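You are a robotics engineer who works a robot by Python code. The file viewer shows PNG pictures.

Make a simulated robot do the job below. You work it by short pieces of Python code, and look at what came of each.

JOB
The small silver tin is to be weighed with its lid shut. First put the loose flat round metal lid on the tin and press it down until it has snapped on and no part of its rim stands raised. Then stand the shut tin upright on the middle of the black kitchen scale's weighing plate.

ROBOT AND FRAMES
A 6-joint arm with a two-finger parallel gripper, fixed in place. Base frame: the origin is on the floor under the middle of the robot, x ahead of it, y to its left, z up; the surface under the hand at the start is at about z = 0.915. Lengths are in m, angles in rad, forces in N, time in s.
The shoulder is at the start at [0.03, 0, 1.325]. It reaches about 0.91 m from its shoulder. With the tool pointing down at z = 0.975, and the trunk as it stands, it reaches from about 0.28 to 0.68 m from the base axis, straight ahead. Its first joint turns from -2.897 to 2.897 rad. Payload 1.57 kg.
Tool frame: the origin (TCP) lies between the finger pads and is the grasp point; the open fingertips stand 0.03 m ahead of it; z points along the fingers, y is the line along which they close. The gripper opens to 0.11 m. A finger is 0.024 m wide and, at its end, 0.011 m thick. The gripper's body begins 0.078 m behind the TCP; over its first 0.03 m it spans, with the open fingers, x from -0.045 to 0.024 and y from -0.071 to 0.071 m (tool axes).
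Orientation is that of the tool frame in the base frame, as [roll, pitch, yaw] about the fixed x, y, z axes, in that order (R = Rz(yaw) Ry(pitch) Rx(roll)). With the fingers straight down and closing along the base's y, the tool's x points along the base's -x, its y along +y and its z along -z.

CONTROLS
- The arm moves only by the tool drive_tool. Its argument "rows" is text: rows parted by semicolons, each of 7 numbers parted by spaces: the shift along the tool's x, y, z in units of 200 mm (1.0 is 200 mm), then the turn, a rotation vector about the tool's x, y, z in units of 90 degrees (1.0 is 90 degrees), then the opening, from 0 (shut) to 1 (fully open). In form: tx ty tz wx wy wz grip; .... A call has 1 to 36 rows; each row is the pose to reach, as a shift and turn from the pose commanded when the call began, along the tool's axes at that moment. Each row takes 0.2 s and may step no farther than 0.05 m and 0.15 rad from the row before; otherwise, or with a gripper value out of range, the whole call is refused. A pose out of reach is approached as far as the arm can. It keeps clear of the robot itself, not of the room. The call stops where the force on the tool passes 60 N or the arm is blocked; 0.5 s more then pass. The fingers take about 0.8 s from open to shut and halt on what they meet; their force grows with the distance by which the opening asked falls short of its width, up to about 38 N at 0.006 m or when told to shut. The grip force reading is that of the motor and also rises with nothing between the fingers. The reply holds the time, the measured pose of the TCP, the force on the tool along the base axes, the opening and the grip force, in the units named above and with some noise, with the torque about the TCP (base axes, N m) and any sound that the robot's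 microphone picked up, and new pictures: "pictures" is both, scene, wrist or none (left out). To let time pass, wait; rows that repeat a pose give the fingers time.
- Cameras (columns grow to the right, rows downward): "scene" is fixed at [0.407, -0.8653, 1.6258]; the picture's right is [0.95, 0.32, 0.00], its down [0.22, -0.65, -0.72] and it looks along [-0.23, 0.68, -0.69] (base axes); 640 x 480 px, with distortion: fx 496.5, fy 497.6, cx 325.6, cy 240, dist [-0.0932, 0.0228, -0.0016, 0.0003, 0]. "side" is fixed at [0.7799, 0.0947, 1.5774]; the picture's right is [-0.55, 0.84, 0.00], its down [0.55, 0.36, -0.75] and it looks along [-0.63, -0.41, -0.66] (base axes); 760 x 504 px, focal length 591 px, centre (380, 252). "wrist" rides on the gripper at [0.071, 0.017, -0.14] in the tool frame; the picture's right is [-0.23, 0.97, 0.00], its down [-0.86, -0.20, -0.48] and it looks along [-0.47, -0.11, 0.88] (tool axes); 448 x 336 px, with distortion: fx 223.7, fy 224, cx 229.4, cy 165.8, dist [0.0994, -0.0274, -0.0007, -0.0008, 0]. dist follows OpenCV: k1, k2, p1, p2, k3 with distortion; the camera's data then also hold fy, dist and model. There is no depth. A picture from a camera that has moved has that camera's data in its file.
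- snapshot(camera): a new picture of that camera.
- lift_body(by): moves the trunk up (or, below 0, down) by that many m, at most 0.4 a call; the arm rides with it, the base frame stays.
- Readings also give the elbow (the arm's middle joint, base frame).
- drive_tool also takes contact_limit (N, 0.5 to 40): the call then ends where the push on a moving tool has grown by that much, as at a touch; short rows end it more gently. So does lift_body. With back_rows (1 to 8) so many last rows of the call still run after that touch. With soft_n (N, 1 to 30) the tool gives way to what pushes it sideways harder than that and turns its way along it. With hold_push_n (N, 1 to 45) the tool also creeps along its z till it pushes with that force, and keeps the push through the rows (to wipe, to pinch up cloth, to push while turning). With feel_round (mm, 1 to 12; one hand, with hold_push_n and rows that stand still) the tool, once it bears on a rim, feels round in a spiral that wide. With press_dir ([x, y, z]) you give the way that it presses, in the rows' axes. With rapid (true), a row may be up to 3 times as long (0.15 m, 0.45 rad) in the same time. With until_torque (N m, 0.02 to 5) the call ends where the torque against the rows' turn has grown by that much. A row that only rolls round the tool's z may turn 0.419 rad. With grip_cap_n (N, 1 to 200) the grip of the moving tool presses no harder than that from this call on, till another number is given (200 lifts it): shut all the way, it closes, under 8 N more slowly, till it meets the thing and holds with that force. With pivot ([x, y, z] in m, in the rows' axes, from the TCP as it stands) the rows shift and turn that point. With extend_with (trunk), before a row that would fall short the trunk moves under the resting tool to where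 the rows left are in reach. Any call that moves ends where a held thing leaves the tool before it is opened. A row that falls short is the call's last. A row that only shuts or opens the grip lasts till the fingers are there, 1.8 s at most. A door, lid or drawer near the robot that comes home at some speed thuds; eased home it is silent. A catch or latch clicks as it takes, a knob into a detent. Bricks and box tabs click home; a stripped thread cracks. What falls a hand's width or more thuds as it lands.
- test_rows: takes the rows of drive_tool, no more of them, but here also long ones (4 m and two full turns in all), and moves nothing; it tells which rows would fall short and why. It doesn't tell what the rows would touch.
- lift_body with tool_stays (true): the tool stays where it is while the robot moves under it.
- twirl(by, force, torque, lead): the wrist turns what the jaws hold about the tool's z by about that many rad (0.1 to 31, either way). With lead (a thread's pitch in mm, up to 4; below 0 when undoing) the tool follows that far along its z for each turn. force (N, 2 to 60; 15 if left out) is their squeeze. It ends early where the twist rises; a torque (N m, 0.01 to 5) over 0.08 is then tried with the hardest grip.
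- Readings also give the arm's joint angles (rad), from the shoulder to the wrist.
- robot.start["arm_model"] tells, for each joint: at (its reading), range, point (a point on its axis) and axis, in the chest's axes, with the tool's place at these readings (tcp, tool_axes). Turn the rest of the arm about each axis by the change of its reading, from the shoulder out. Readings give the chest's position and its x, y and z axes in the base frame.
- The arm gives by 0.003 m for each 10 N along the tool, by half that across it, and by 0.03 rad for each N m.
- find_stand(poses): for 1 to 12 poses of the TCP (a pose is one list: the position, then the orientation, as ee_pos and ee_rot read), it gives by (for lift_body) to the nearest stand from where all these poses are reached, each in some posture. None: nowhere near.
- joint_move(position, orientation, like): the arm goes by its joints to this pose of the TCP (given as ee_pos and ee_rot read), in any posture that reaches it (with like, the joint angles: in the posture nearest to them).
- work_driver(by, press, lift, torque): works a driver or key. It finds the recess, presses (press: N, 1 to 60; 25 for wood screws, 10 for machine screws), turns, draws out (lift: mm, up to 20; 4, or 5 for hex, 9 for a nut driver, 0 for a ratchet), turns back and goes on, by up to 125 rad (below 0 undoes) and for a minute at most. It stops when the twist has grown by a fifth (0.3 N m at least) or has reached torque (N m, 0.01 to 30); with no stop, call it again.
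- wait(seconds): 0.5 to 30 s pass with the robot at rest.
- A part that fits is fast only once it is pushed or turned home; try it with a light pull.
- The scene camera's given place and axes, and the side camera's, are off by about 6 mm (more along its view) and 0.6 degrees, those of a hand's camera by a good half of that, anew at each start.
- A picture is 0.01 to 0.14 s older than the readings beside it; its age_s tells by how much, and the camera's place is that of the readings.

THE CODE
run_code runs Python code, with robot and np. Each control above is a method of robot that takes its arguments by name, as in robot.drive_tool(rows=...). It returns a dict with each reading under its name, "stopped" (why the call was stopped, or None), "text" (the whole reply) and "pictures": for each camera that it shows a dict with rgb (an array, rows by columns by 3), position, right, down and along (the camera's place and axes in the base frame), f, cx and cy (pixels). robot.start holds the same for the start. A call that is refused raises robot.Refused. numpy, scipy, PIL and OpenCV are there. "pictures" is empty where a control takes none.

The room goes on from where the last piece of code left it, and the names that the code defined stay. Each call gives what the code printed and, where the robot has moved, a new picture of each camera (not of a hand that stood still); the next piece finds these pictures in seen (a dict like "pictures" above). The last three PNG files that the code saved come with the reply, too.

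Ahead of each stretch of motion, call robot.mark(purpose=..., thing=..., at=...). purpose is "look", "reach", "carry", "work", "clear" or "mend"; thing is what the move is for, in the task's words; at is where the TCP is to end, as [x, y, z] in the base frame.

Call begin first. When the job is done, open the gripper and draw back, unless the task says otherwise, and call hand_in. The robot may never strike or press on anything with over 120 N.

Request:
begin()

```text
The code runs in /workdir/runs/start0.
time: 0.0
ee_pos: [0.0125, -0.4309, 1.1944]
ee_rot: [3.141, 0.001, -3.141]
contact_force: [0.0, 0.9, -0.8]
torque: [0.0, 0.01, 0.02]
width: 0.1102
grasp_force: 0.0
joint angles: [1.611, 0.417, 0.0, 1.892, -0.258, 0.972, -1.871]
elbow: [0.0215, -0.1687, 1.6233]
trunk travel left (down, up): [-0.319, 0.271]
chest position: [0.0004, -0.0003, 1.326]
chest axes: [[1.0, 0.0, 0.0], [0.0, 1.0, 0.0], [0.0, 0.0, 1.0]]
at 0 s; pictures: scene, wrist, side
```

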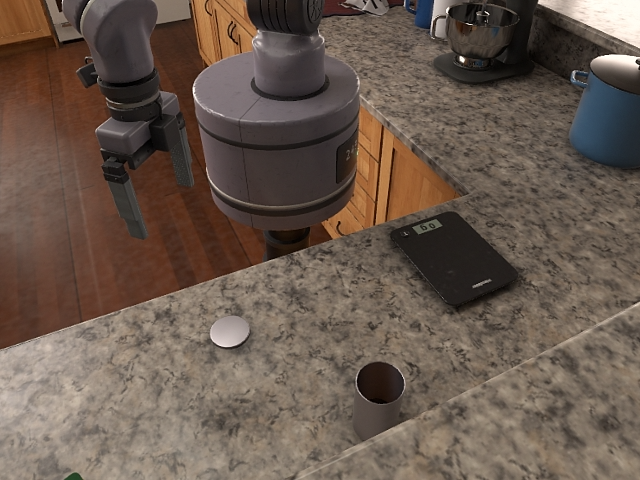

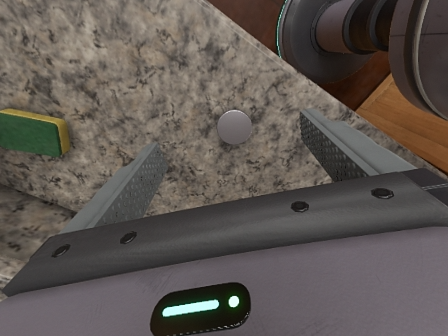

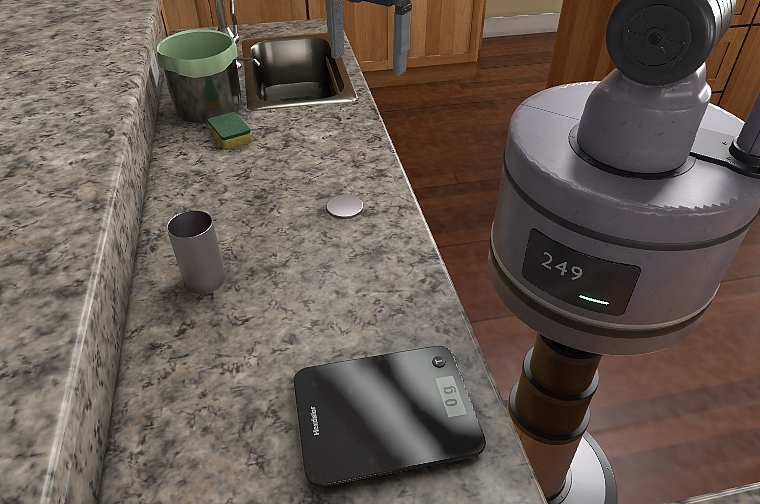

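```python
import cv2, json
from PIL import Image
print(robot.start.keys())
for k,v in robot.start.items():
    if k!='pictures': print(k, v)
for k,v in robot.start['pictures'].items():
    print(k,{a:b for a,b in v.items() if a!='rgb'})
P=robot.start['pictures']
def crop(p,c,h=40,s=10,w=None):
    im=p['rgb']; w=w or h
    x0=max(0,int(c[0]-w)); y0=max(0,int(c[1]-h))
    return cv2.resize(np.ascontiguousarray(im[y0:y0+2*h,x0:x0+2*w]),None,fx=s,fy=s,interpolation=cv2.INTER_CUBIC)
Image.fromarray(np.hstack([crop(P['scene'],(230,332),30,8),crop(P['side'],(345,207),30,8),crop(P['wrist'],(234,127),30,8)])).save('lid.png')
Image.fromarray(np.hstack([crop(P['scene'],(380,400),50,7),crop(P['side'],(196,252),50,7)])).save('tin.png')
```

```text
dict_keys(['stopped', 'text', 'time', 'ee_pos', 'ee_rot', 'contact_force', 'torque', 'width', 'grasp_force', 'joint angles', 'elbow', 'trunk travel left (down, up)', 'chest position', 'chest axes', 'pictures', 'arm_model'])
stopped None
text time: 0.0
ee_pos: [0.0125, -0.4309, 1.1944]
ee_rot: [3.141, 0.001, -3.141]
contact_force: [0.0, 0.9, -0.8]
torque: [0.0, 0.01, 0.02]
width: 0.1102
grasp_force: 0.0
joint angles: [1.611, 0.417, 0.0, 1.892, -0.258, 0.972, -1.871]
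elbow: [0.0215, -0.1687, 1.6233]
trunk travel left (down, up): [-0.319, 0.271]
chest position: [0.0004, -0.0003, 1.326]
chest axes: [[1.0, 0.0, 0.0], [0.0, 1.0, 0.0], [0.0, 0.0, 1.0]]
time 0.0
ee_pos [0.0125, -0.4309, 1.1944]
ee_rot [3.141, 0.001, -3.141]
contact_force [0.0, 0.9, -0.8]
torque [0.0, 0.01, 0.02]
width 0.1102
grasp_force 0.0
joint angles [1.611, 0.417, 0.0, 1.892, -0.258, 0.972, -1.871]
elbow [0.0215, -0.1687, 1.6233]
trunk travel left (down, up) [-0.319, 0.271]
chest position [0.0004, -0.0003, 1.326]
chest axes [[1.0, 0.0, 0.0], [0.0, 1.0, 0.0], [0.0, 0.0, 1.0]]
arm_model {'at': [1.61164, 0.41678, 0.0, 1.89141, -0.25848, 0.9725, -1.87012], 'range': [[-2.86234, 2.86234], [-1.46608, 2.05949], [0.0, 0.0], [0.03491, 2.56563], [-2.86234, 2.86234], [-2.86234, 2.86234], [-3.00197, 3.00197]], 'point': [[0.03, 0.0, -0.1619], [0.03, 0.0, 0.0], [0.0283, -0.0417, 0.0941], [0.023, -0.1722, 0.299], [0.0189, -0.2717, 0.2579], [0.0124, -0.431, 0.113], [0.0124, -0.431, 0.043]], 'axis': [[0.0, 0.0, -1.0], [0.9992, -0.0409, 0.0], [0.0, 0.0, 0.0], [0.9992, -0.0409, 0.0], [-0.0302, -0.7396, -0.6724], [0.8274, -0.2554, -0.5002], [0.0, -0.0001, -1.0]], 'slides': [False, False, False, False, False, False, False], 'tcp': [0.0124, -0.431, -0.13], 'tool_axes': [[-1.0, 0.0, 0.0], [0.0, 1.0, -0.0001], [0.0, -0.0001, -1.0]]}
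scene {'position': array([ 0.407 , -0.8653,  1.6258]), 'right': array([0.946 , 0.3242, 0.    ]), 'down': array([ 0.2239, -0.6533, -0.7232]), 'along': array([-0.2345,  0.6842, -0.6906]), 'f': 496.5, 'cx': 325.6, 'cy': 240.0, 'fy': 497.6, 'dist': array([-0.0932,  0.0228, -0.0016,  0.0003,  0.    ]), 'model': 'radial', 'age_s': 0.061}
wrist {'position': array([-0.0579, -0.4146,  1.3342]), 'right': array([0.2254, 0.9742, 0.    ]), 'down': array([ 0.8559, -0.1981,  0.4777]), 'along': array([ 0.4655, -0.1077, -0.8785]), 'f': 223.7, 'cx': 229.4, 'cy': 165.8, 'fy': 224.0, 'dist': array([ 0.0994, -0.0274, -0.0007, -0.0008,  0.    ]), 'model': 'radial', 'age_s': 0.044}
side {'position': array([0.7799, 0.0947, 1.5774]), 'right': array([-0.5474,  0.8369,  0.    ]), 'down': array([ 0.5519,  0.361 , -0.7518]), 'along': array([-0.6291, -0.4115, -0.6594]), 'f': 591.4, 'cx': 380.0, 'cy': 252.0, 'age_s': 0.08}
at 0 s; pictures: lid.png, tin.png
```

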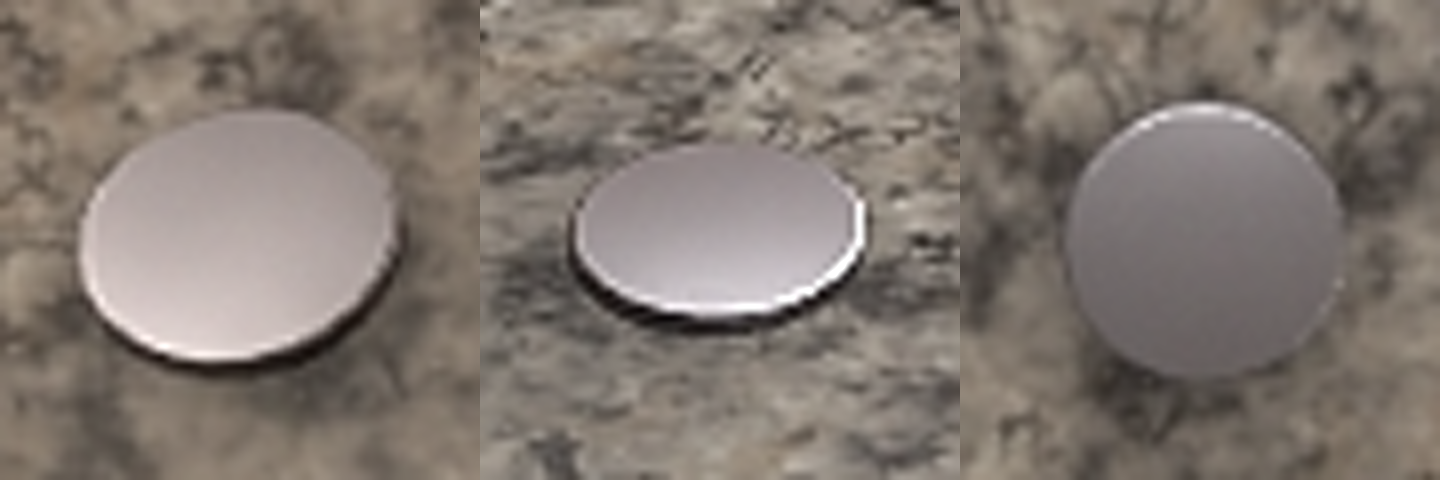

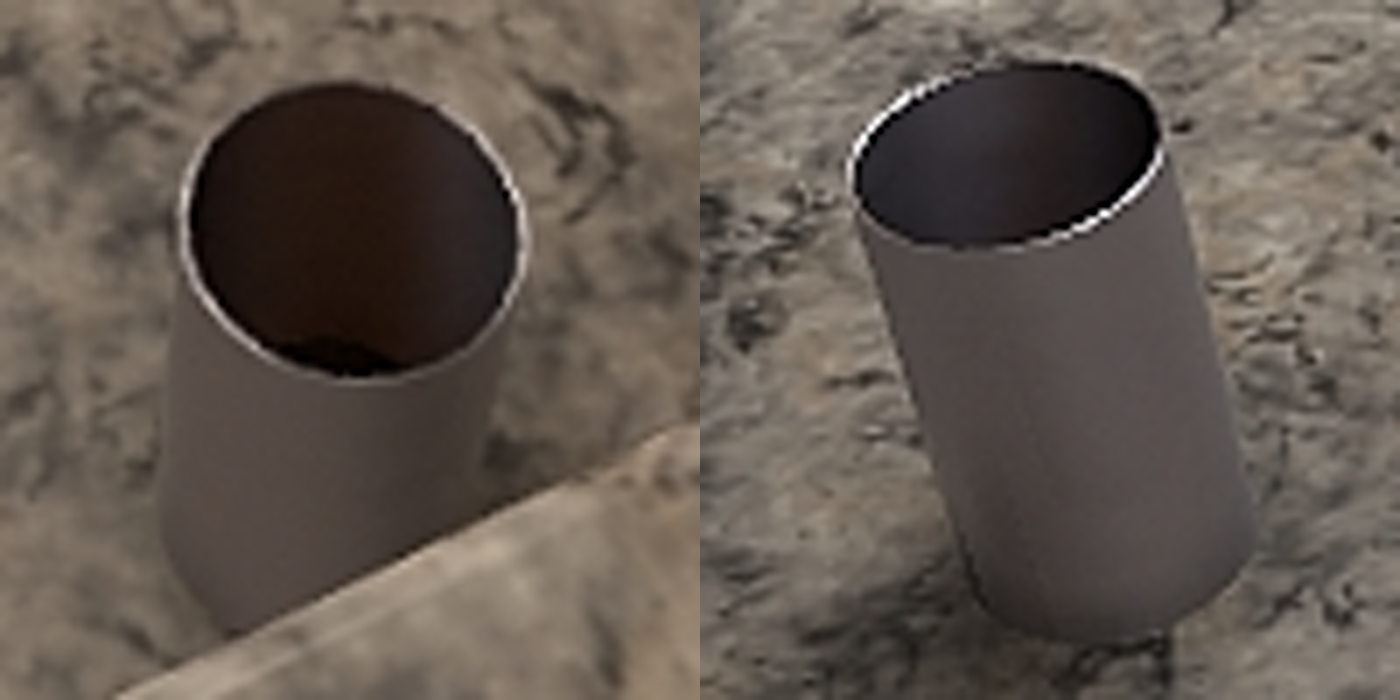

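```python
from scipy.spatial.transform import Rotation as Rot
from scipy.optimize import least_squares
np.set_printoptions(precision=4,suppress=True)
def KD(p):
    K=np.array([[p['f'],0,p['cx']],[0,p.get('fy',p['f']),p['cy']],[0,0,1.]])
    D=np.array(p.get('dist',np.zeros(5)),float)
    return K,D
def Rc(p): 
    M=np.array([p['right'],p['down'],p['along']],float)
    u,s,vt=np.linalg.svd(M); return u@vt
def ray(p,uv):
    K,D=KD(p)
    n=cv2.undistortPoints(np.array([[uv]],float),K,D)[0,0]
    d=Rc(p).T@np.array([n[0],n[1],1]); return np.array(p['position'],float),d/np.linalg.norm(d)
def onz(p,uv,z):
    o,d=ray(p,uv); return o+d*(z-o[2])/d[2]
def proj(p,X):
    K,D=KD(p); X=np.atleast_2d(np.array(X,float))
    Xc=(X-p['position'])@Rc(p).T
    return cv2.projectPoints(Xc,np.zeros(3),np.zeros(3),K,D)[0][:,0]
def tri(obs):
    A=np.zeros((3,3));b=np.zeros(3)
    rs=[ray(p,uv) for p,uv in obs]
    for o,d in rs:
        M=np.eye(3)-np.outer(d,d);A+=M;b+=M@o
    X=np.linalg.solve(A,b)
    return X,[np.linalg.norm(np.cross(X-o,d)) for o,d in rs]
lid_obs=[(P['scene'],(200+238/8-.5,302+236/8-.5)),(P['side'],(315+(720-480)/8-.5,177+230/8-.5)),(P['wrist'],(204+(1205-960)/8-.5,97+240/8-.5))]
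print(tri(lid_obs),tri(lid_obs[:2]))
for o in lid_obs: print(onz(*o,0.922))
tin_obs=[(P['scene'],(330+354/7-.5,350+231/7-.5)),(P['side'],(146+(1007-700)/7-.5,202+154/7-.5))]
print(tri(tin_obs))
print('tin base', onz(P['side'],(146+(1110-700)/7,202+550/7),0.915))
Image.fromarray(np.hstack([crop(P['scene'],(454,258),75,5),crop(P['side'],(390,415),125,3)[:750] if False else cv2.resize(np.ascontiguousarray(P['side']['rgb'][254:504,265:515]),None,fx=3,fy=3,interpolation=cv2.INTER_CUBIC)])).save('scale.png')
Image.fromarray(cv2.resize(P['scene']['rgb'],None,fx=2,fy=2,interpolation=cv2.INTER_CUBIC)).save('scene.png')
Image.fromarray(cv2.resize(P['side']['rgb'],None,fx=2,fy=2,interpolation=cv2.INTER_CUBIC)).save('side.png')
```

```text
(array([ 0.0818, -0.4382,  0.9219]), [np.float64(0.0020417007366658286), np.float64(0.0021372630404963735), np.float64(0.0024691181551772896)]) (array([ 0.0843, -0.4389,  0.9243]), [np.float64(0.0006864057156071708), np.float64(0.0006864057156071036)])
[ 0.084  -0.4379  0.922 ]
[ 0.0809 -0.4408  0.922 ]
[ 0.0794 -0.4371  0.922 ]
(array([ 0.3631, -0.5151,  1.0335]), [np.float64(0.0012897561085603304), np.float64(0.001289756108560389)])
tin base [ 0.3609 -0.5168  0.915 ]
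at 0 s; pictures: scale.png, scene.png, side.png
```

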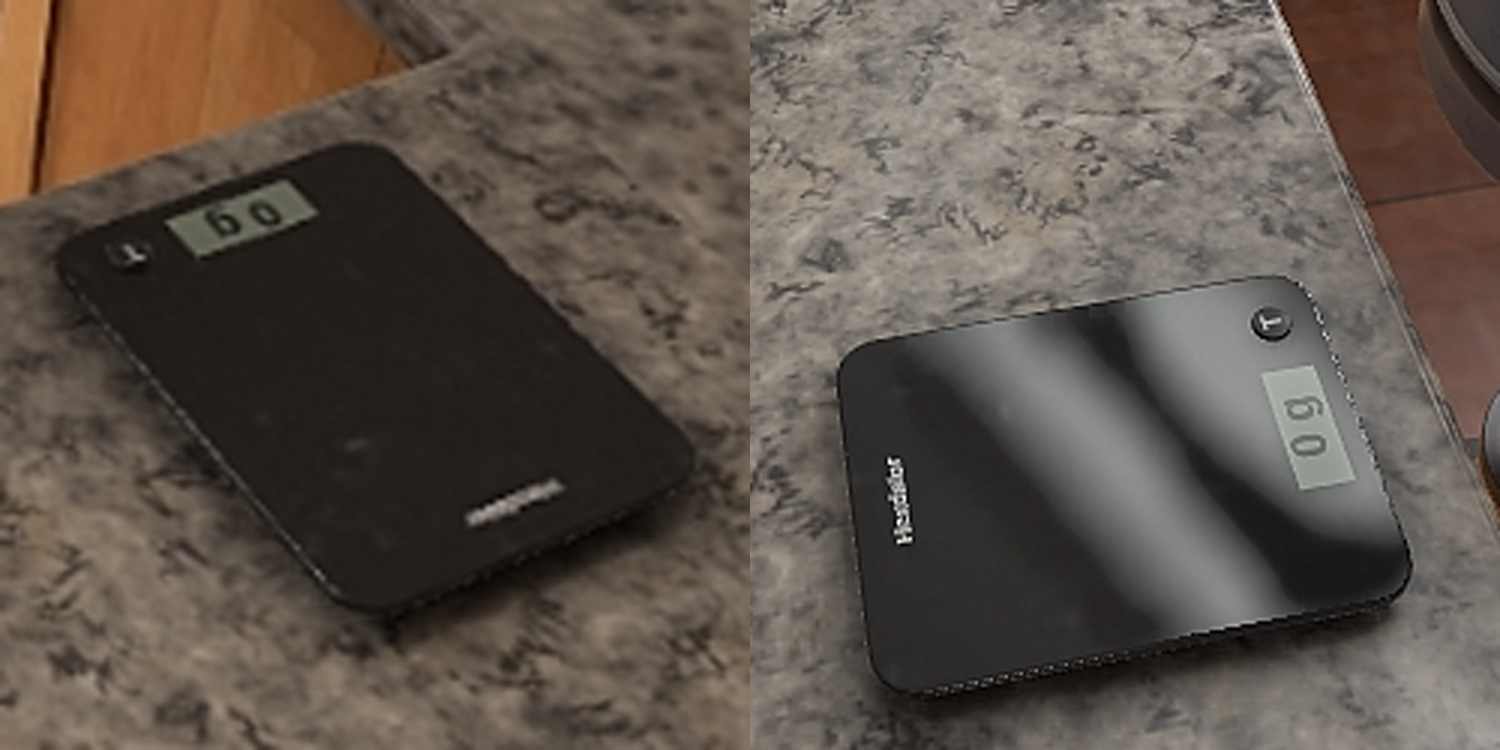

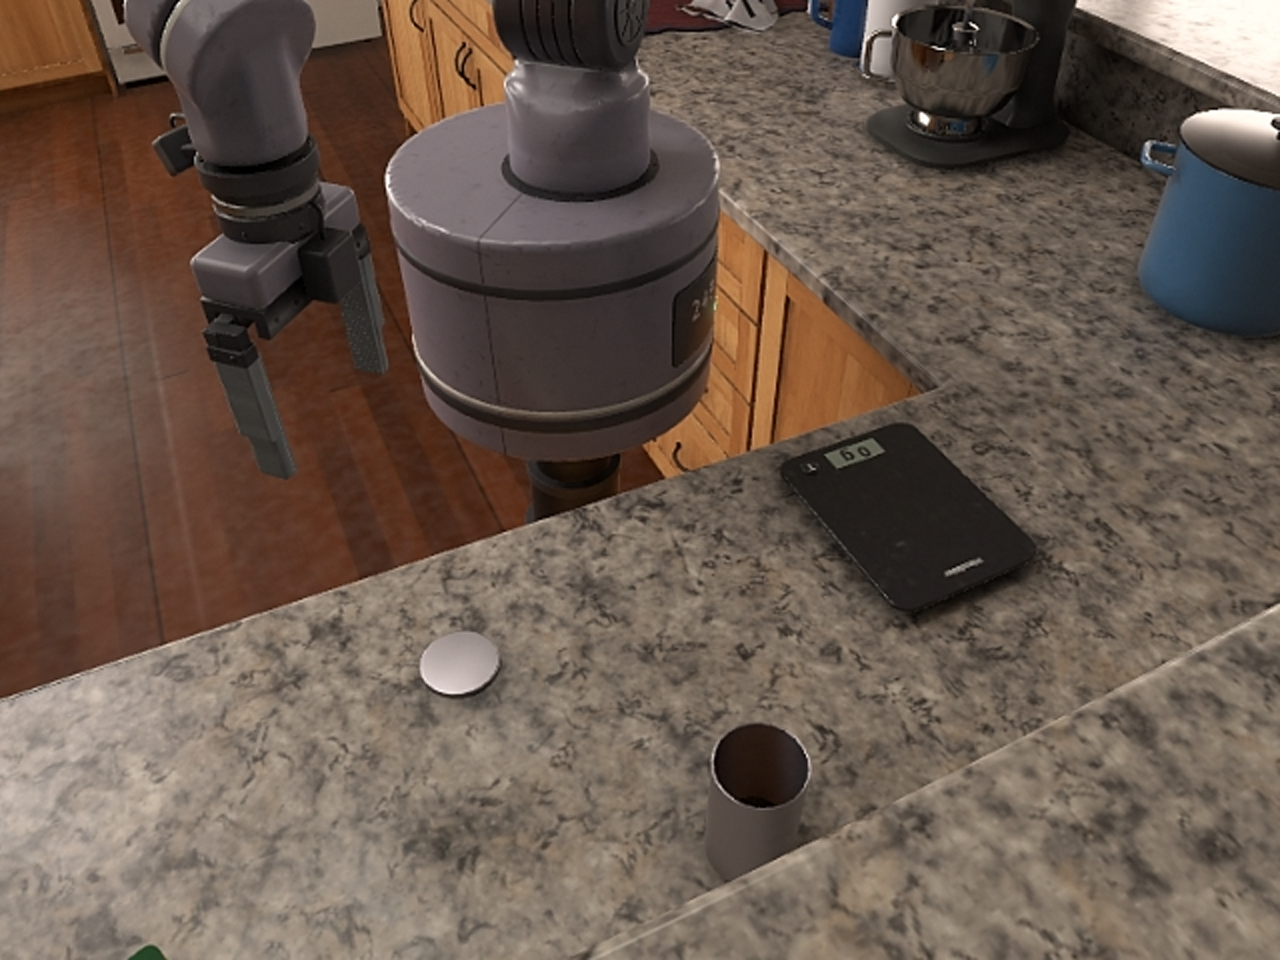

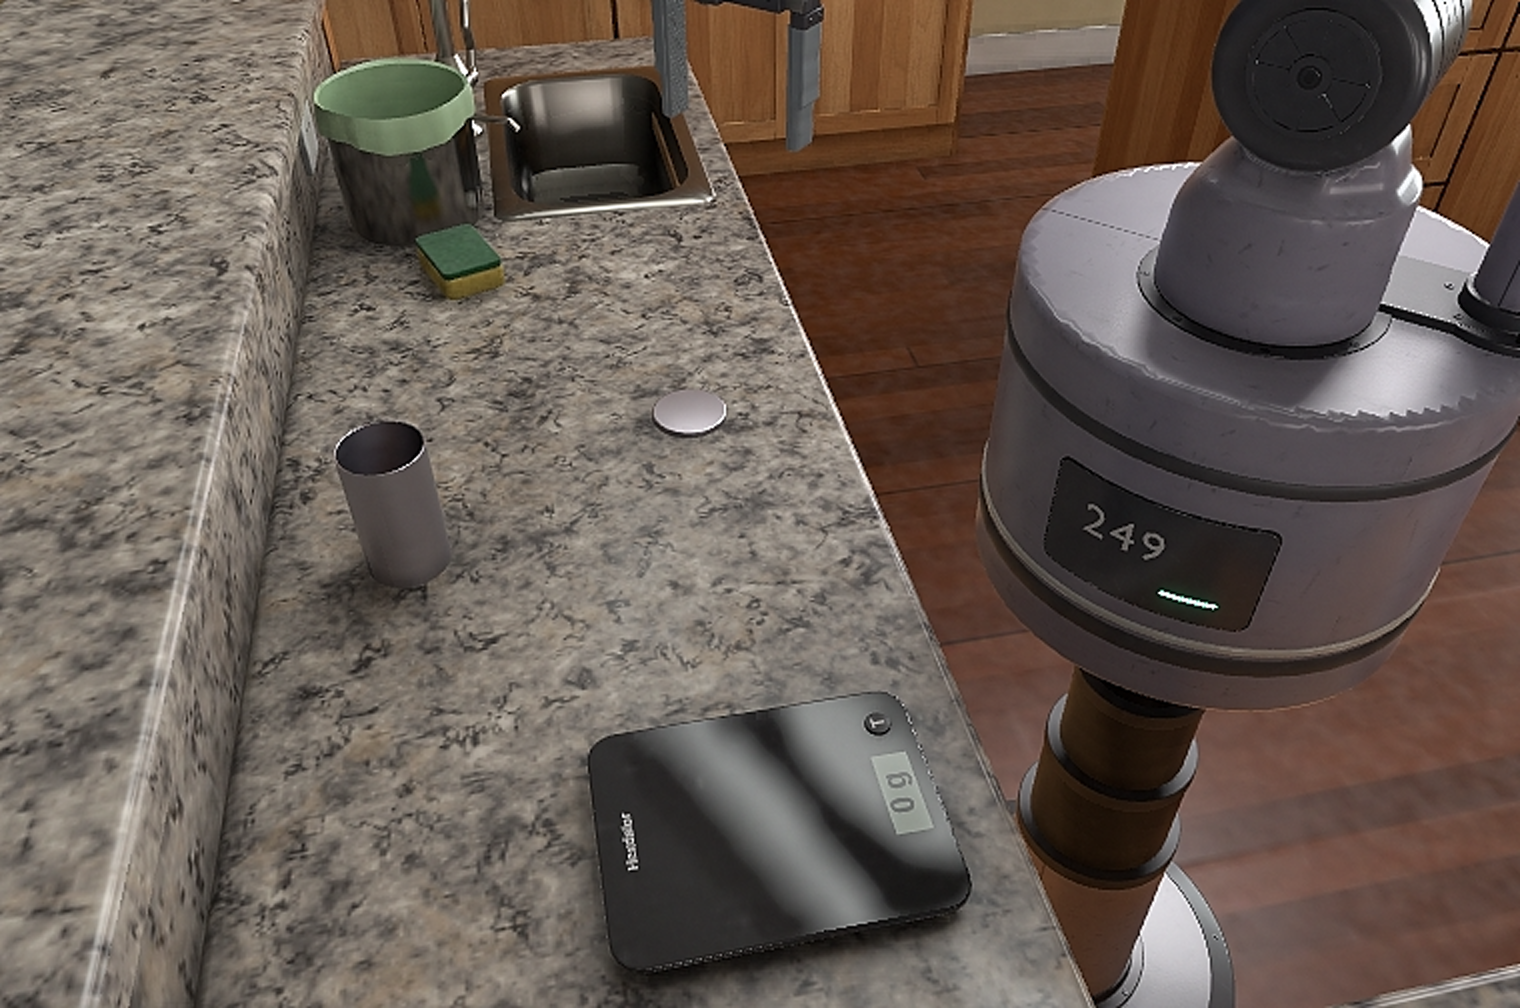

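```python
sc,sd,wr=P['scene'],P['side'],P['wrist']
def circ(pts):
    pts=np.array(pts)[:,:2]
    r=least_squares(lambda q:np.linalg.norm(pts-q[:2],axis=1)-q[2],[*pts.mean(0),.03],loss='soft_l1',f_scale=.0005)
    return r.x,np.std(r.fun)
f=lambda x0,y0,s,off,L:[(x0+(x-off)/s-.5,y0+y/s-.5) for x,y in L]
L1=f(200,302,8,0,[(78,255),(100,185),(170,128),(260,108),(350,135),(398,215),(370,290),(300,345),(215,365),(125,335)])
L2=f(315,177,8,480,[(574,230),(610,175),(720,143),(820,168),(867,228),(830,285),(720,318),(620,290)])
L3=f(204,97,8,960,[(1066,240),(1105,143),(1205,100),(1300,140),(1345,240),(1303,340),(1205,380),(1105,338)])
for p,L in((sc,L1),(sd,L2),(wr,L3)): print(circ([onz(p,u,.923) for u in L]))
T1=f(330,350,7,0,[(180,215),(230,120),(335,80),(460,118),(528,230),(480,335),(365,380),(235,335)])
T2=f(146,202,7,700,[(848,175),(905,95),(1030,58),(1125,78),(1167,135),(1110,215),(985,252),(885,232)])
for p,L in((sc,T1),(sd,T2)): print(circ([onz(p,u,1.0335) for u in L]))
# scale features
a=f(379,183,5,0,[(165,219),(289,180),(319,212),(195,258),(130,252),(468,521),(562,484)])
b=f(265,254,3,750,[(1262,372),(1312,365),(1353,482),(1300,490),(1271,322),(897,458),(905,544)])
b=[b[1],b[2],b[3],b[0]]+b[4:]
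for u,v in zip(a,b): print(tri([(sc,u),(sd,v)]))
# ledge edge
for z in (1.05,1.07,1.09,1.12):
    print(z,[onz(sc,u,z)[:2] for u in[(300,475),(640,302)]],[onz(sd,u,z)[:2] for u in[(45,490),(122,155)]])
print('ledge foot',[onz(sd,u,.915)[:2] for u in[(97,490),(150,150)]])
print('counter edge',[onz(sd,u,.915)[:2] for u in[(545,500),(390,140)]],[onz(sc,u,.915)[:2] for u in[(0,350),(465,196)]])
```

```text
(array([ 0.0839, -0.4377,  0.034 ]), np.float64(0.00032993815859479284))
(array([ 0.0814, -0.4404,  0.0336]), np.float64(0.0006984865820739721))
(array([ 0.0807, -0.4374,  0.0338]), np.float64(0.0004729054546395556))
(array([ 0.3637, -0.5146,  0.0327]), np.float64(0.00044531811318686054))
(array([ 0.3611, -0.5153,  0.0328]), np.float64(0.0004482764296795517))
(array([ 0.3277, -0.0888,  0.9401]), [np.float64(0.0011726630253424632), np.float64(0.0011726630253425358)])
(array([ 0.3718, -0.0468,  0.9399]), [np.float64(0.001876892854743036), np.float64(0.0018768928547429726)])
(array([ 0.3872, -0.0633,  0.9402]), [np.float64(0.0017522056675728435), np.float64(0.0017522056675728646)])
(array([ 0.3432, -0.106 ,  0.9388]), [np.float64(0.0021029578973147936), np.float64(0.0021029578973147237)])
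(array([ 0.3183, -0.1149,  0.9418]), [np.float64(0.001393734793159847), np.float64(0.0013937347931597837)])
(array([ 0.4664, -0.2132,  0.9388]), [np.float64(0.002813757719441666), np.float64(0.002813757719441603)])
(array([ 0.4976, -0.1849,  0.9403]), [np.float64(0.0030320961789752666), np.float64(0.0030320961789754063)])
1.05 [array([ 0.3095, -0.6709]), array([ 0.7128, -0.2693])] [array([ 0.7267, -0.3112]), array([ 0.3069, -0.7275])]
1.07 [array([ 0.3129, -0.6776]), array([ 0.7022, -0.29  ])] [array([ 0.7288, -0.2958]), array([ 0.3248, -0.6963])]
1.09 [array([ 0.3162, -0.6844]), array([ 0.6916, -0.3107])] [array([ 0.7308, -0.2804]), array([ 0.3428, -0.6651])]
1.12 [array([ 0.3213, -0.6945]), array([ 0.6756, -0.3417])] [array([ 0.7338, -0.2573]), array([ 0.3697, -0.6184])]
ledge foot [array([ 0.68  , -0.3644]), array([ 0.1404, -0.9046])]
counter edge [array([0.4058, 0.0766]), array([-0.1718, -0.5019])] [array([-0.2814, -0.6085]), array([0.422 , 0.0813])]
at 0 s; pictures: none, as the robot has not moved
```

```python
def Rof(r): return Rot.from_euler('xyz',r['ee_rot']).as_matrix()
R0=np.diag([-1.,1,-1])
def Ryaw(a): return Rot.from_euler('z',a).as_matrix()@R0
LOG=[]
def grab(tag,cams=('wrist','scene','side'),n=4):
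    out={}
    for c in cams:
        rs=[robot.snapshot(camera=c) for i in range(n)]
        p=dict(rs[-1]['pictures'][c])
        p['rgb']=np.mean([r['pictures'][c]['rgb'].astype(float) for r in rs],0).round().astype(np.uint8)
        for k in('position','right','down','along'): p[k]=np.mean([r['pictures'][c][k] for r in rs],0)
        out[c]=p
        out.setdefault('rs',[]).extend([{k:v for k,v in r.items() if k!='pictures'} for r in rs])
    out['tag']=tag; LOG.append(out); return out
g0=grab('start')
print(g0['rs'][0])
cmd={'p':np.array([0.0125,-0.431,1.1945]),'R':R0.copy(),'g':1.0}
def mkrows(poses):
    out=[]
    for p,R,g in poses:
        t=cmd['R'].T@(np.array(p)-cmd['p'])/0.2
        w=Rot.from_matrix(cmd['R'].T@R).as_rotvec()/(np.pi/2)
        out.append(' '.join('%.5f'%v for v in [*t,*w,g]))
    return '; '.join(out)
def ease(n):
    s=np.arange(1,n+1)/n; return (1-np.cos(np.pi*s))/2
def line(p,R=None,g=None,n=None):
    R=cmd['R'] if R is None else R; g=cmd['g'] if g is None else g
    p=np.array(p,float); w=Rot.from_matrix(cmd['R'].T@R).as_rotvec()
    if n is None: n=int(max(2,np.ceil(np.linalg.norm(p-cmd['p'])/0.044*1.571),np.ceil(np.linalg.norm(w)/0.145*1.571)))
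    return [(cmd['p']+s*(p-cmd['p']),cmd['R']@Rot.from_rotvec(s*w).as_matrix(),cmd['g']+s*(g-cmd['g'])) for s in ease(n)]
def go(poses,**kw):
    r=robot.drive_tool(rows=mkrows(poses),**kw)
    cmd.update(p=np.array(poses[-1][0],float),R=poses[-1][1],g=poses[-1][2])
    print(r['text']); 
    if r['stopped']: print('STOPPED',r['stopped'])
    return r
RG=Ryaw(-np.pi/4)
print(robot.test_rows(rows=mkrows([([0.082,-0.438,0.995],RG,.85),([0.082,-0.438,0.944],RG,.85),([0.363,-0.515,1.10],RG,.85),([0.363,-0.515,1.0],RG,.85),([0.42,-0.135,1.03],RG,.85)]))['text'])
```

```text
{'stopped': None, 'text': 'taken', 'taken': ''}
every row is in reach
at 0 s; pictures: scene, wrist, side
```

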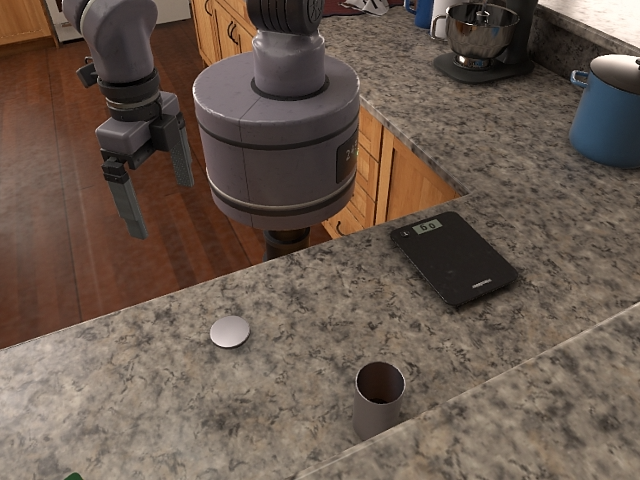

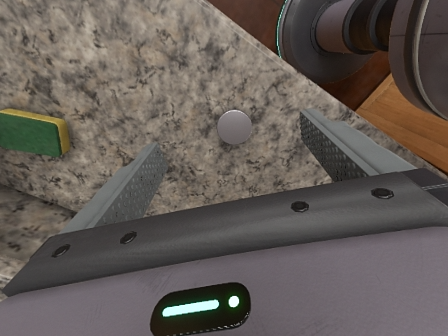

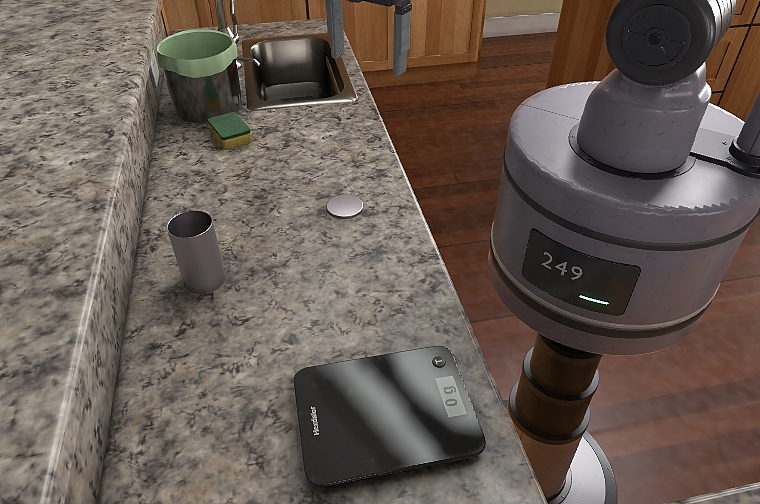

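```python
robot.mark(purpose='reach',thing='flat round metal lid',at=[0.082,-0.438,0.946])
r=go(line([0.082,-0.438,0.972],RG,0.82,n=10))
g1=grab('over lid'); g1['r']=r
print({k:v for k,v in g1['wrist'].items() if k!='rgb'})
Image.fromarray(cv2.resize(g1['wrist']['rgb'],None,fx=3,fy=3,interpolation=cv2.INTER_CUBIC)).save('w.png')
Image.fromarray(np.hstack([crop(g1['scene'],(228,315),50,7),crop(g1['side'],(345,190),50,7)])).save('f.png')
```

```text
time: 2.5
ee_pos: [0.0821, -0.4379, 0.9726]
ee_rot: [3.141, -0.006, 2.357]
contact_force: [-1.0, 0.2, -0.3]
torque: [-0.01, 0.0, 0.01]
width: 0.0909
grasp_force: 0.1
joint angles: [1.45, 0.934, 0.0, 1.852, -0.115, 0.415, -0.763]
elbow: [0.066, -0.297, 1.499]
joints allow a turn about the tool's z of: [3.665, -2.269]
trunk travel left (down, up): [-0.319, 0.271]
chest position: [0.0005, -0.0002, 1.326]
chest axes: [[1.0, 0.0, 0.0], [0.0, 1.0, -0.0001], [0.0, 0.0001, 1.0]]
{'position': array([ 0.0439, -0.3763,  1.1123]), 'right': array([ 0.8488,  0.5288, -0.0022]), 'down': array([ 0.4663, -0.7464,  0.4748]), 'along': array([ 0.2494, -0.404 , -0.8801]), 'f': 223.7, 'cx': 229.4, 'cy': 165.8, 'fy': 224.0, 'dist': array([ 0.0994, -0.0274, -0.0007, -0.0008,  0.    ]), 'model': 'radial', 'age_s': 0.031}
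at 2 s; pictures: scene, wrist, side, w.png, f.png
```

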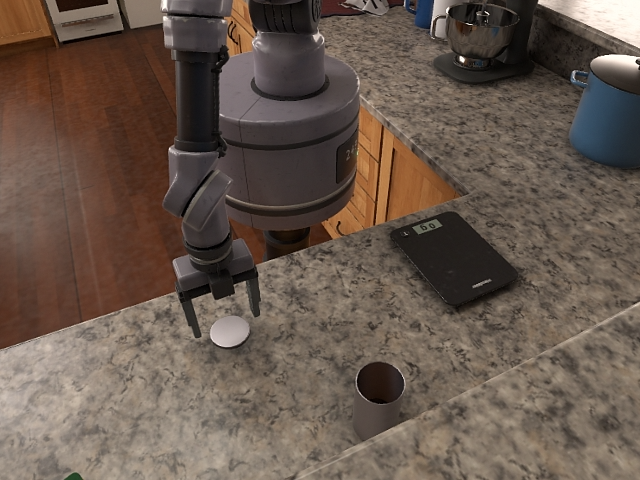

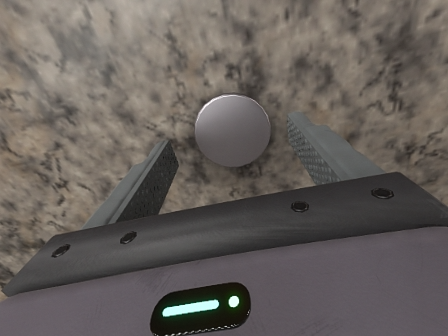

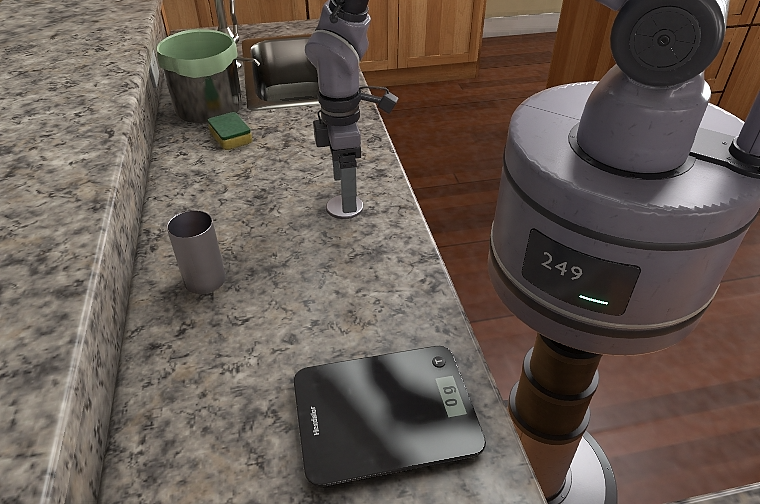

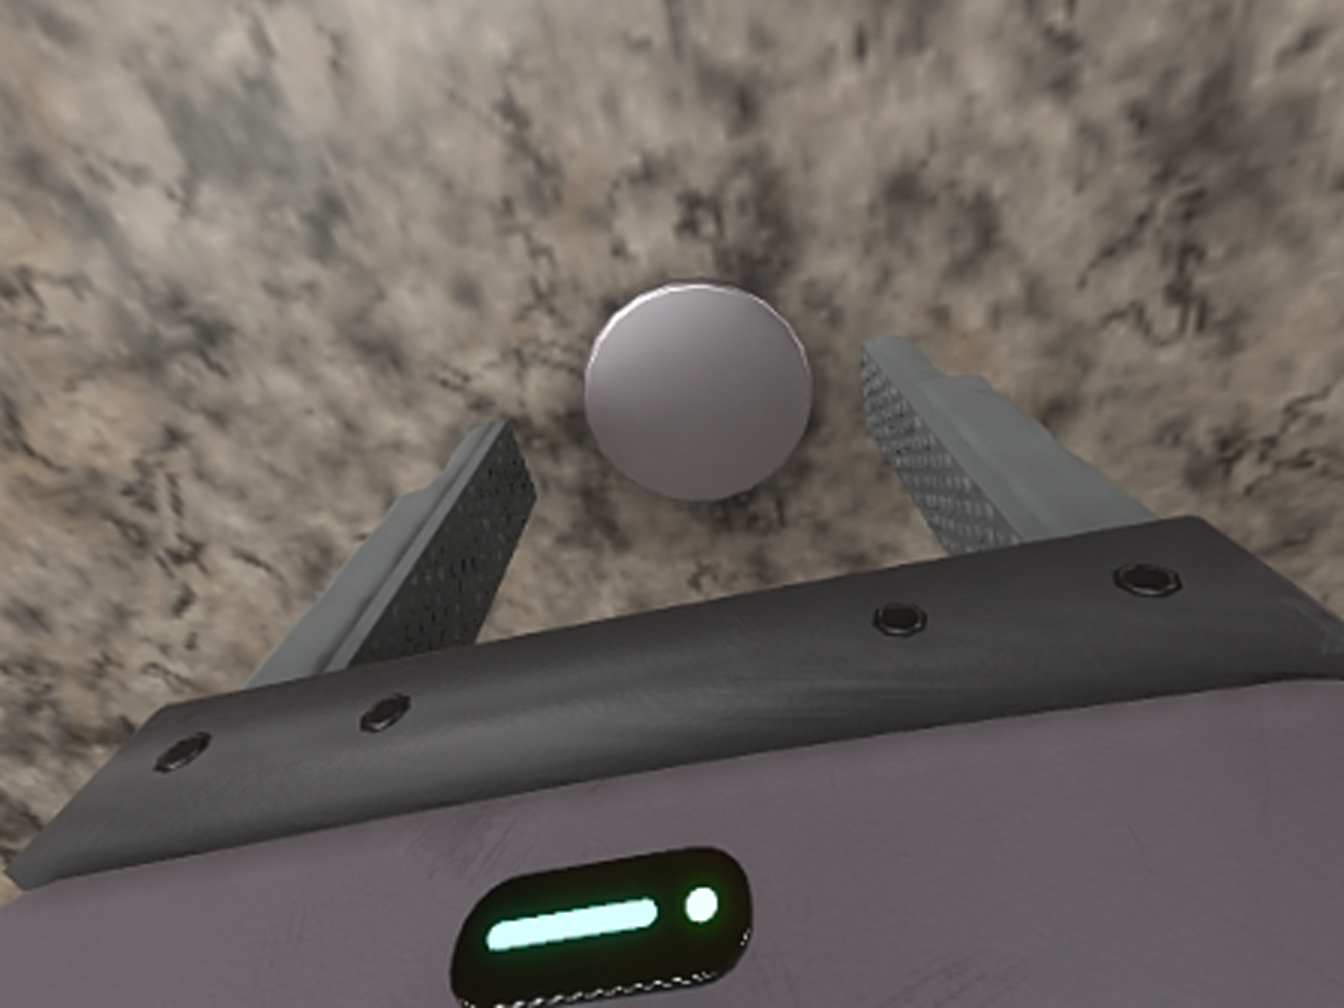

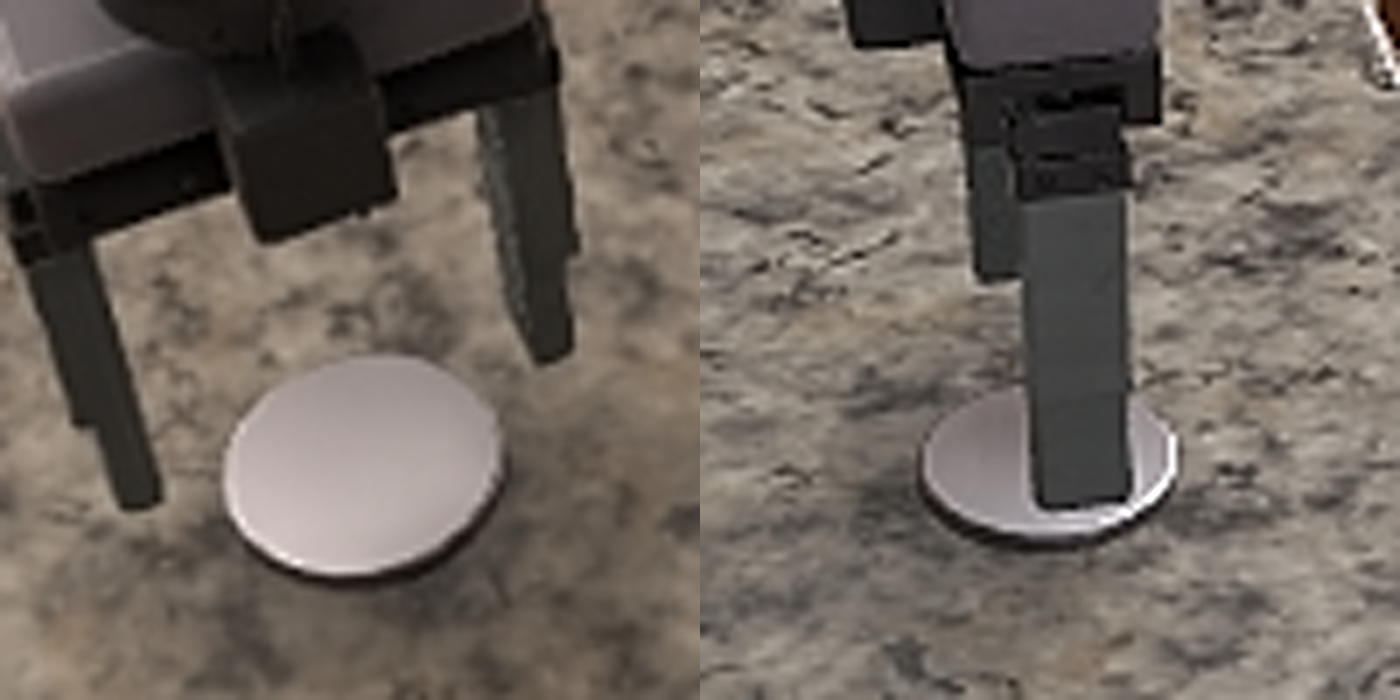

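```python
def toolpose(r): return np.array(r['ee_pos']),Rof(r)
tp,tR=toolpose(g1['r']); w=g1['wrist']
print('cam in tool',tR.T@(w['position']-tp), Rc(w)@tR)
tp0,tR0=toolpose(robot.start); print(tR0.T@(wr['position']-tp0), Rc(wr)@tR0)
print(g0['wrist']['position'],wr['position'],seen['wrist']['position'])
C=np.array([[.012,-.04545,.03],[-.012,-.04545,.03],[.012,.04545,.03],[-.012,.04545,.03]])
print((proj(w,C@tR.T+tp)+.5)*3)
Lw=[((x/3-.5),(y/3-.5)) for x,y in[(585,395),(612,322),(697,282),(778,312),(812,385),(782,466),(700,501),(618,470)]]
for z in(.918,.922,.926): print(z,circ([onz(w,u,z) for u in Lw]),circ([onz(wr,u,z) for u in L3]))
def ortho(p,z,x0,x1,y0,y1,res):
    xs=np.arange(x0,x1,res);ys=np.arange(y0,y1,res)
    X,Y=np.meshgrid(xs,ys);Pt=np.stack([X.ravel(),Y.ravel(),np.full(X.size,z)],1)
    Xc=(Pt-p['position'])@Rc(p).T
    n=Xc[:,:2]/Xc[:,2:]; K,D=KD(p); r2=(n**2).sum(1)
    k=1+D[0]*r2+D[1]*r2**2
    u=n[:,0]*k+2*D[2]*n[:,0]*n[:,1]+D[3]*(r2+2*n[:,0]**2); v=n[:,1]*k+D[2]*(r2+2*n[:,1]**2)+2*D[3]*n[:,0]*n[:,1]
    u=u*K[0,0]+K[0,2];v=v*K[1,1]+K[1,2]; bad=(Xc[:,2]<=0)|(r2>1.8); u[bad]=-10
    return cv2.remap(p['rgb'],u.reshape(X.shape).astype(np.float32),v.reshape(X.shape).astype(np.float32),cv2.INTER_CUBIC)
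B=(-.2,.5,-.75,-.1,.001)
os_=[ortho(p,.915,*B) for p in(g0['wrist'],g1['wrist'],g0['scene'],g0['side'])]
Image.fromarray(np.vstack([np.hstack(os_[:2]),np.hstack(os_[2:])])).save('o.png')
```

```text
cam in tool [ 0.0714  0.0167 -0.1393] [[-0.227   0.9739  0.0014]
 [-0.8545 -0.1985 -0.48  ]
 [-0.4672 -0.1102  0.8772]]
[ 0.0703  0.0164 -0.1399] [[-0.226   0.9741  0.0008]
 [-0.8562 -0.1983 -0.477 ]
 [-0.4645 -0.1085  0.8789]]
[-0.0579 -0.4146  1.3342] [-0.0579 -0.4146  1.3342] [ 0.0439 -0.3763  1.1123]
[[516.8137 431.6488]
 [546.2134 507.0035]
 [853.0794 356.8673]
 [862.6798 441.2042]]
0.918 (array([ 0.0834, -0.4354,  0.0345]), np.float64(0.00012449873328016685)) (array([ 0.0824, -0.4377,  0.0342]), np.float64(0.00047869588150465075))
0.922 (array([ 0.0826, -0.4342,  0.0338]), np.float64(0.00012193498109068924)) (array([ 0.081 , -0.4375,  0.0338]), np.float64(0.00047406346500821996))
0.926 (array([ 0.0818, -0.433 ,  0.0331]), np.float64(0.00011937130549433326)) (array([ 0.0797, -0.4373,  0.0335]), np.float64(0.0004694316765720979))
at 2 s; pictures: o.png
```

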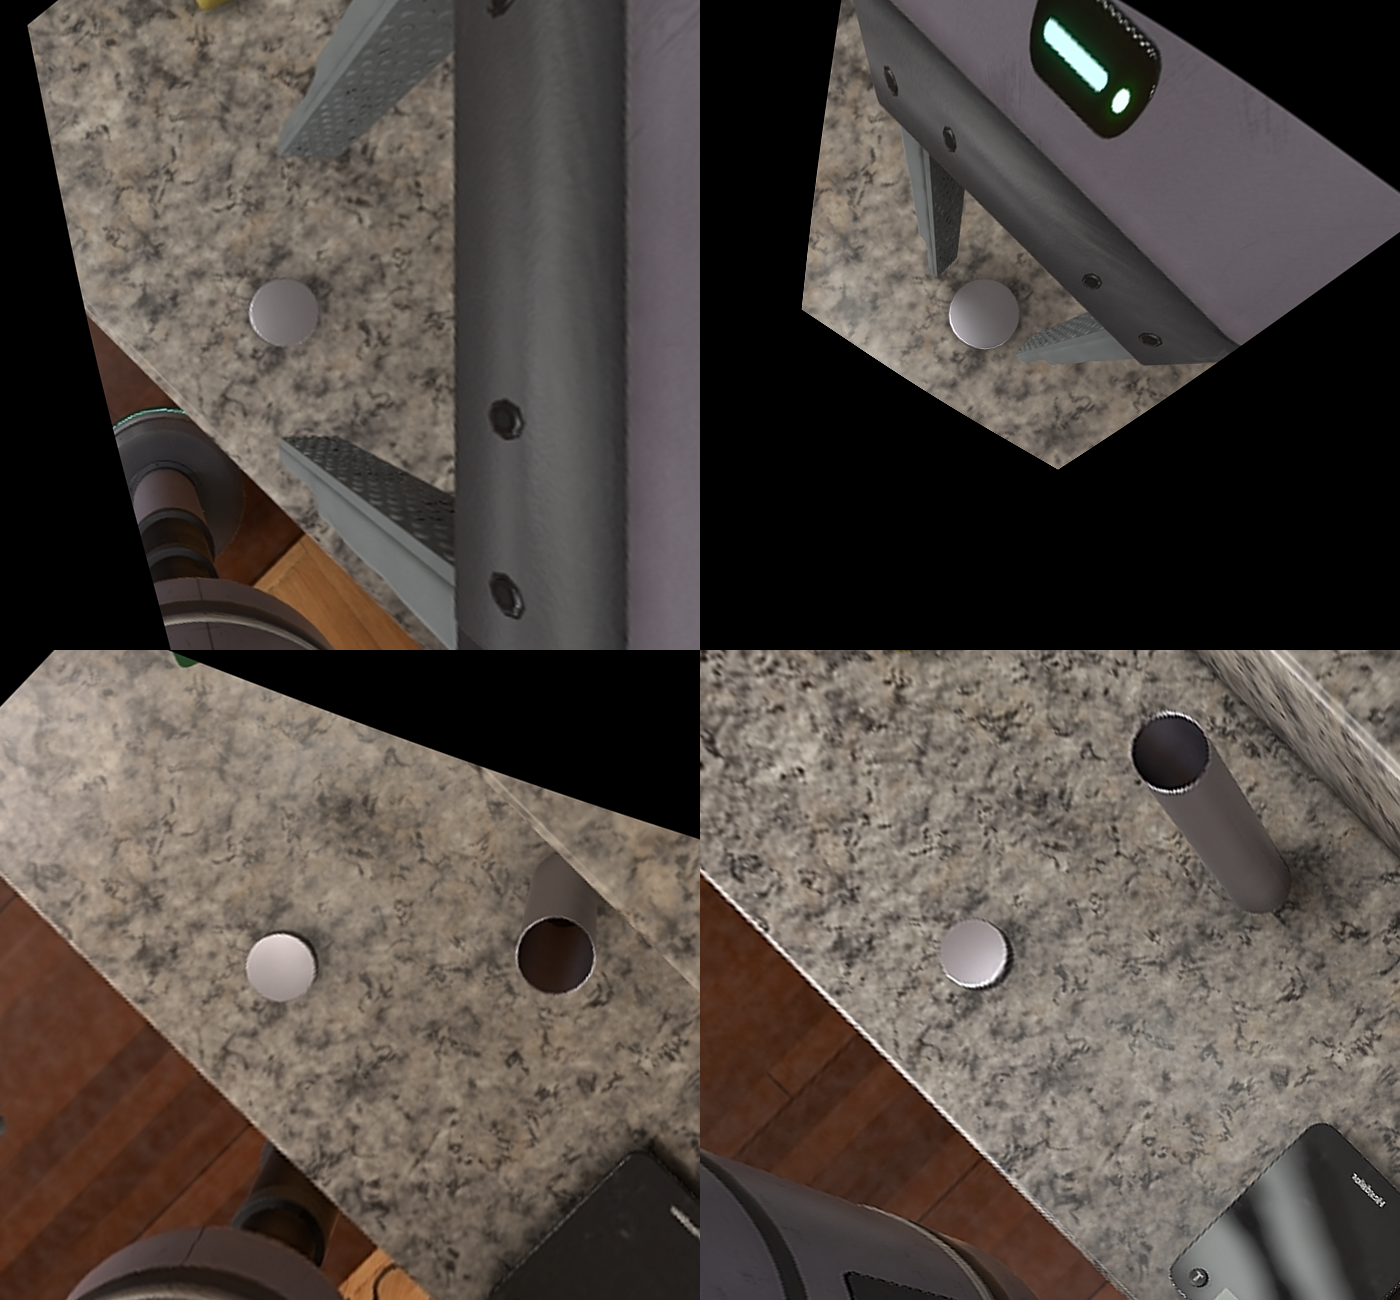

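```python
def bp(im):
    g=cv2.cvtColor(im,cv2.COLOR_RGB2GRAY).astype(np.float32)
    return cv2.GaussianBlur(g,(0,0),1.3)-cv2.GaussianBlur(g,(0,0),7)
def match(pa,pb,B,z=.915,h=18,sr=9,step=22,thr=.72,excl=()):
    A0=ortho(pa,z,*B);B0=ortho(pb,z,*B);A=bp(A0);Bb=bp(B0);out=[]
    for i in range(h+sr,A.shape[0]-h-sr,step):
        for j in range(h+sr,A.shape[1]-h-sr,step):
            x=B[0]+j*B[4];y=B[2]+i*B[4]
            if not(0.37<x-y<1.0): continue
            if any(np.hypot(x-e[0],y-e[1])<e[2] for e in excl): continue
            if A0[i-h:i+h+1,j-h:j+h+1].max(2).min()==0 or B0[i-h-sr:i+h+sr+1,j-h-sr:j+h+sr+1].max(2).min()==0: continue
            T=A[i-h:i+h+1,j-h:j+h+1]
            m=cv2.matchTemplate(Bb[i-h-sr:i+h+sr+1,j-h-sr:j+h+sr+1],T,cv2.TM_CCOEFF_NORMED)
            a,b=np.unravel_index(m.argmax(),m.shape)
            if m[a,b]<thr or a in(0,2*sr) or b in(0,2*sr): continue
            da=.5*(m[a-1,b]-m[a+1,b])/(m[a-1,b]-2*m[a,b]+m[a+1,b]);db=.5*(m[a,b-1]-m[a,b+1])/(m[a,b-1]-2*m[a,b]+m[a,b+1])
            out.append((*proj(pa,[x,y,z])[0],*proj(pb,[x+(b-sr+db)*B[4],y+(a-sr+da)*B[4],z])[0]))
    return np.array(out)
BB=(-.25,.7,-.8,.05,.001)
ex=[(.082,-.438,.062),(.42,-.135,.15)]
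M=[]
def addm(ga,ca,gb,cb,ex=ex):
    m=match(ga[ca],gb[cb],BB,excl=ex); print(ga['tag'],ca,gb['tag'],cb,len(m))
    if len(m)>3: M.append((ga,ca,gb,cb,m))
addm(g0,'wrist',g1,'wrist');addm(g0,'wrist',g0,'scene');addm(g0,'wrist',g0,'side');addm(g0,'scene',g0,'side');addm(g1,'wrist',g0,'scene');addm(g1,'wrist',g0,'side')
def corr(p,d):
    q=dict(p);R=Rc(p)
    q['position']=p['position']+R.T@d[:3]
    R2=Rot.from_rotvec(d[3:6]).as_matrix()@R
    q['right'],q['down'],q['along']=R2; return q
IDX={'wrist':0,'scene':6,'side':12}
def cam(g,c,x): return corr(g[c],x[IDX[c]:IDX[c]+6])
def onzv(p,uv,z):
    K,D=KD(p);n=cv2.undistortPointsIter(np.array(uv,float).reshape(-1,1,2),K,D,None,None,(3,30,1e-9))[:,0] if hasattr(cv2,'undistortPointsIter') else cv2.undistortPoints(np.array(uv,float).reshape(-1,1,2),K,D)[:,0]
    d=np.c_[n,np.ones(len(n))]@Rc(p);o=p['position']
    return o+d*((z-o[2])/d[:,2])[:,None]
ZP=[.915,.004]
def res(x):
    R=[]
    for ga,ca,gb,cb,m in M:
        R.append(((onzv(cam(ga,ca,x),m[:,:2],x[18])-onzv(cam(gb,cb,x),m[:,2:],x[18]))[:,:2]/.0004).ravel())
    R.append(x[:18]/np.array([.002]*3+[.004]*3+([.004,.004,.007]+[.007]*3)*2))
    R.append([(x[18]-ZP[0])/ZP[1]])
    return np.concatenate(R)
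def solve():
    global X
    s=least_squares(res,np.r_[np.zeros(18),.915],loss='soft_l1',f_scale=1.5,x_scale=.001)
    X=s.x; sdv=np.sqrt(np.diag(np.linalg.inv(s.jac.T@s.jac)))
    print(X[:18].reshape(3,6),X[18]);print('sd',sdv[:6],sdv[18],'rms',np.sqrt(np.mean(s.fun**2)),np.median(abs(s.fun)))
solve()
w=cam(g1,'wrist',X)
print((proj(w,C@tR.T+tp)+.5)*3)
for z in(.918,.922,.926): print(z,circ(onzv(w,Lw,z))[0],circ(onzv(cam(g0,'wrist',X),L3,z))[0],circ(onzv(cam(g0,'scene',X),L1,z))[0],circ(onzv(cam(g0,'side',X),L2,z))[0])
```

```text
start wrist over lid wrist 42
start wrist start scene 208
start wrist start side 235
start scene start side 371
over lid wrist start scene 54
over lid wrist start side 23
[[ 0.0009  0.0056  0.0013 -0.0035 -0.0008  0.0014]
 [-0.0011  0.0082  0.0095 -0.0085  0.0011  0.0035]
 [-0.0002 -0.0017  0.0017  0.0032 -0.0005 -0.0016]] 0.9192104318415887
sd [0.0003 0.001  0.0018 0.0004 0.0012 0.0021] 0.002050714739204299 rms 0.32953035143781445 0.16887622093411658
[[511.7792 412.4645]
 [541.6169 489.7273]
 [850.6125 336.3496]
 [860.2592 422.8117]]
0.918 [ 0.0871 -0.4394  0.0347] [ 0.0869 -0.4376  0.0342] [ 0.0819 -0.434   0.034 ] [ 0.0783 -0.442   0.0336]
0.922 [ 0.0863 -0.4382  0.034 ] [ 0.0855 -0.4374  0.0339] [ 0.0838 -0.4365  0.0338] [ 0.0826 -0.4388  0.0334]
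0.926 [ 0.0855 -0.437   0.0333] [ 0.0842 -0.4371  0.0336] [ 0.0856 -0.4389  0.0336] [ 0.0868 -0.4355  0.0332]
at 2 s; pictures: none, as the robot has not moved
```

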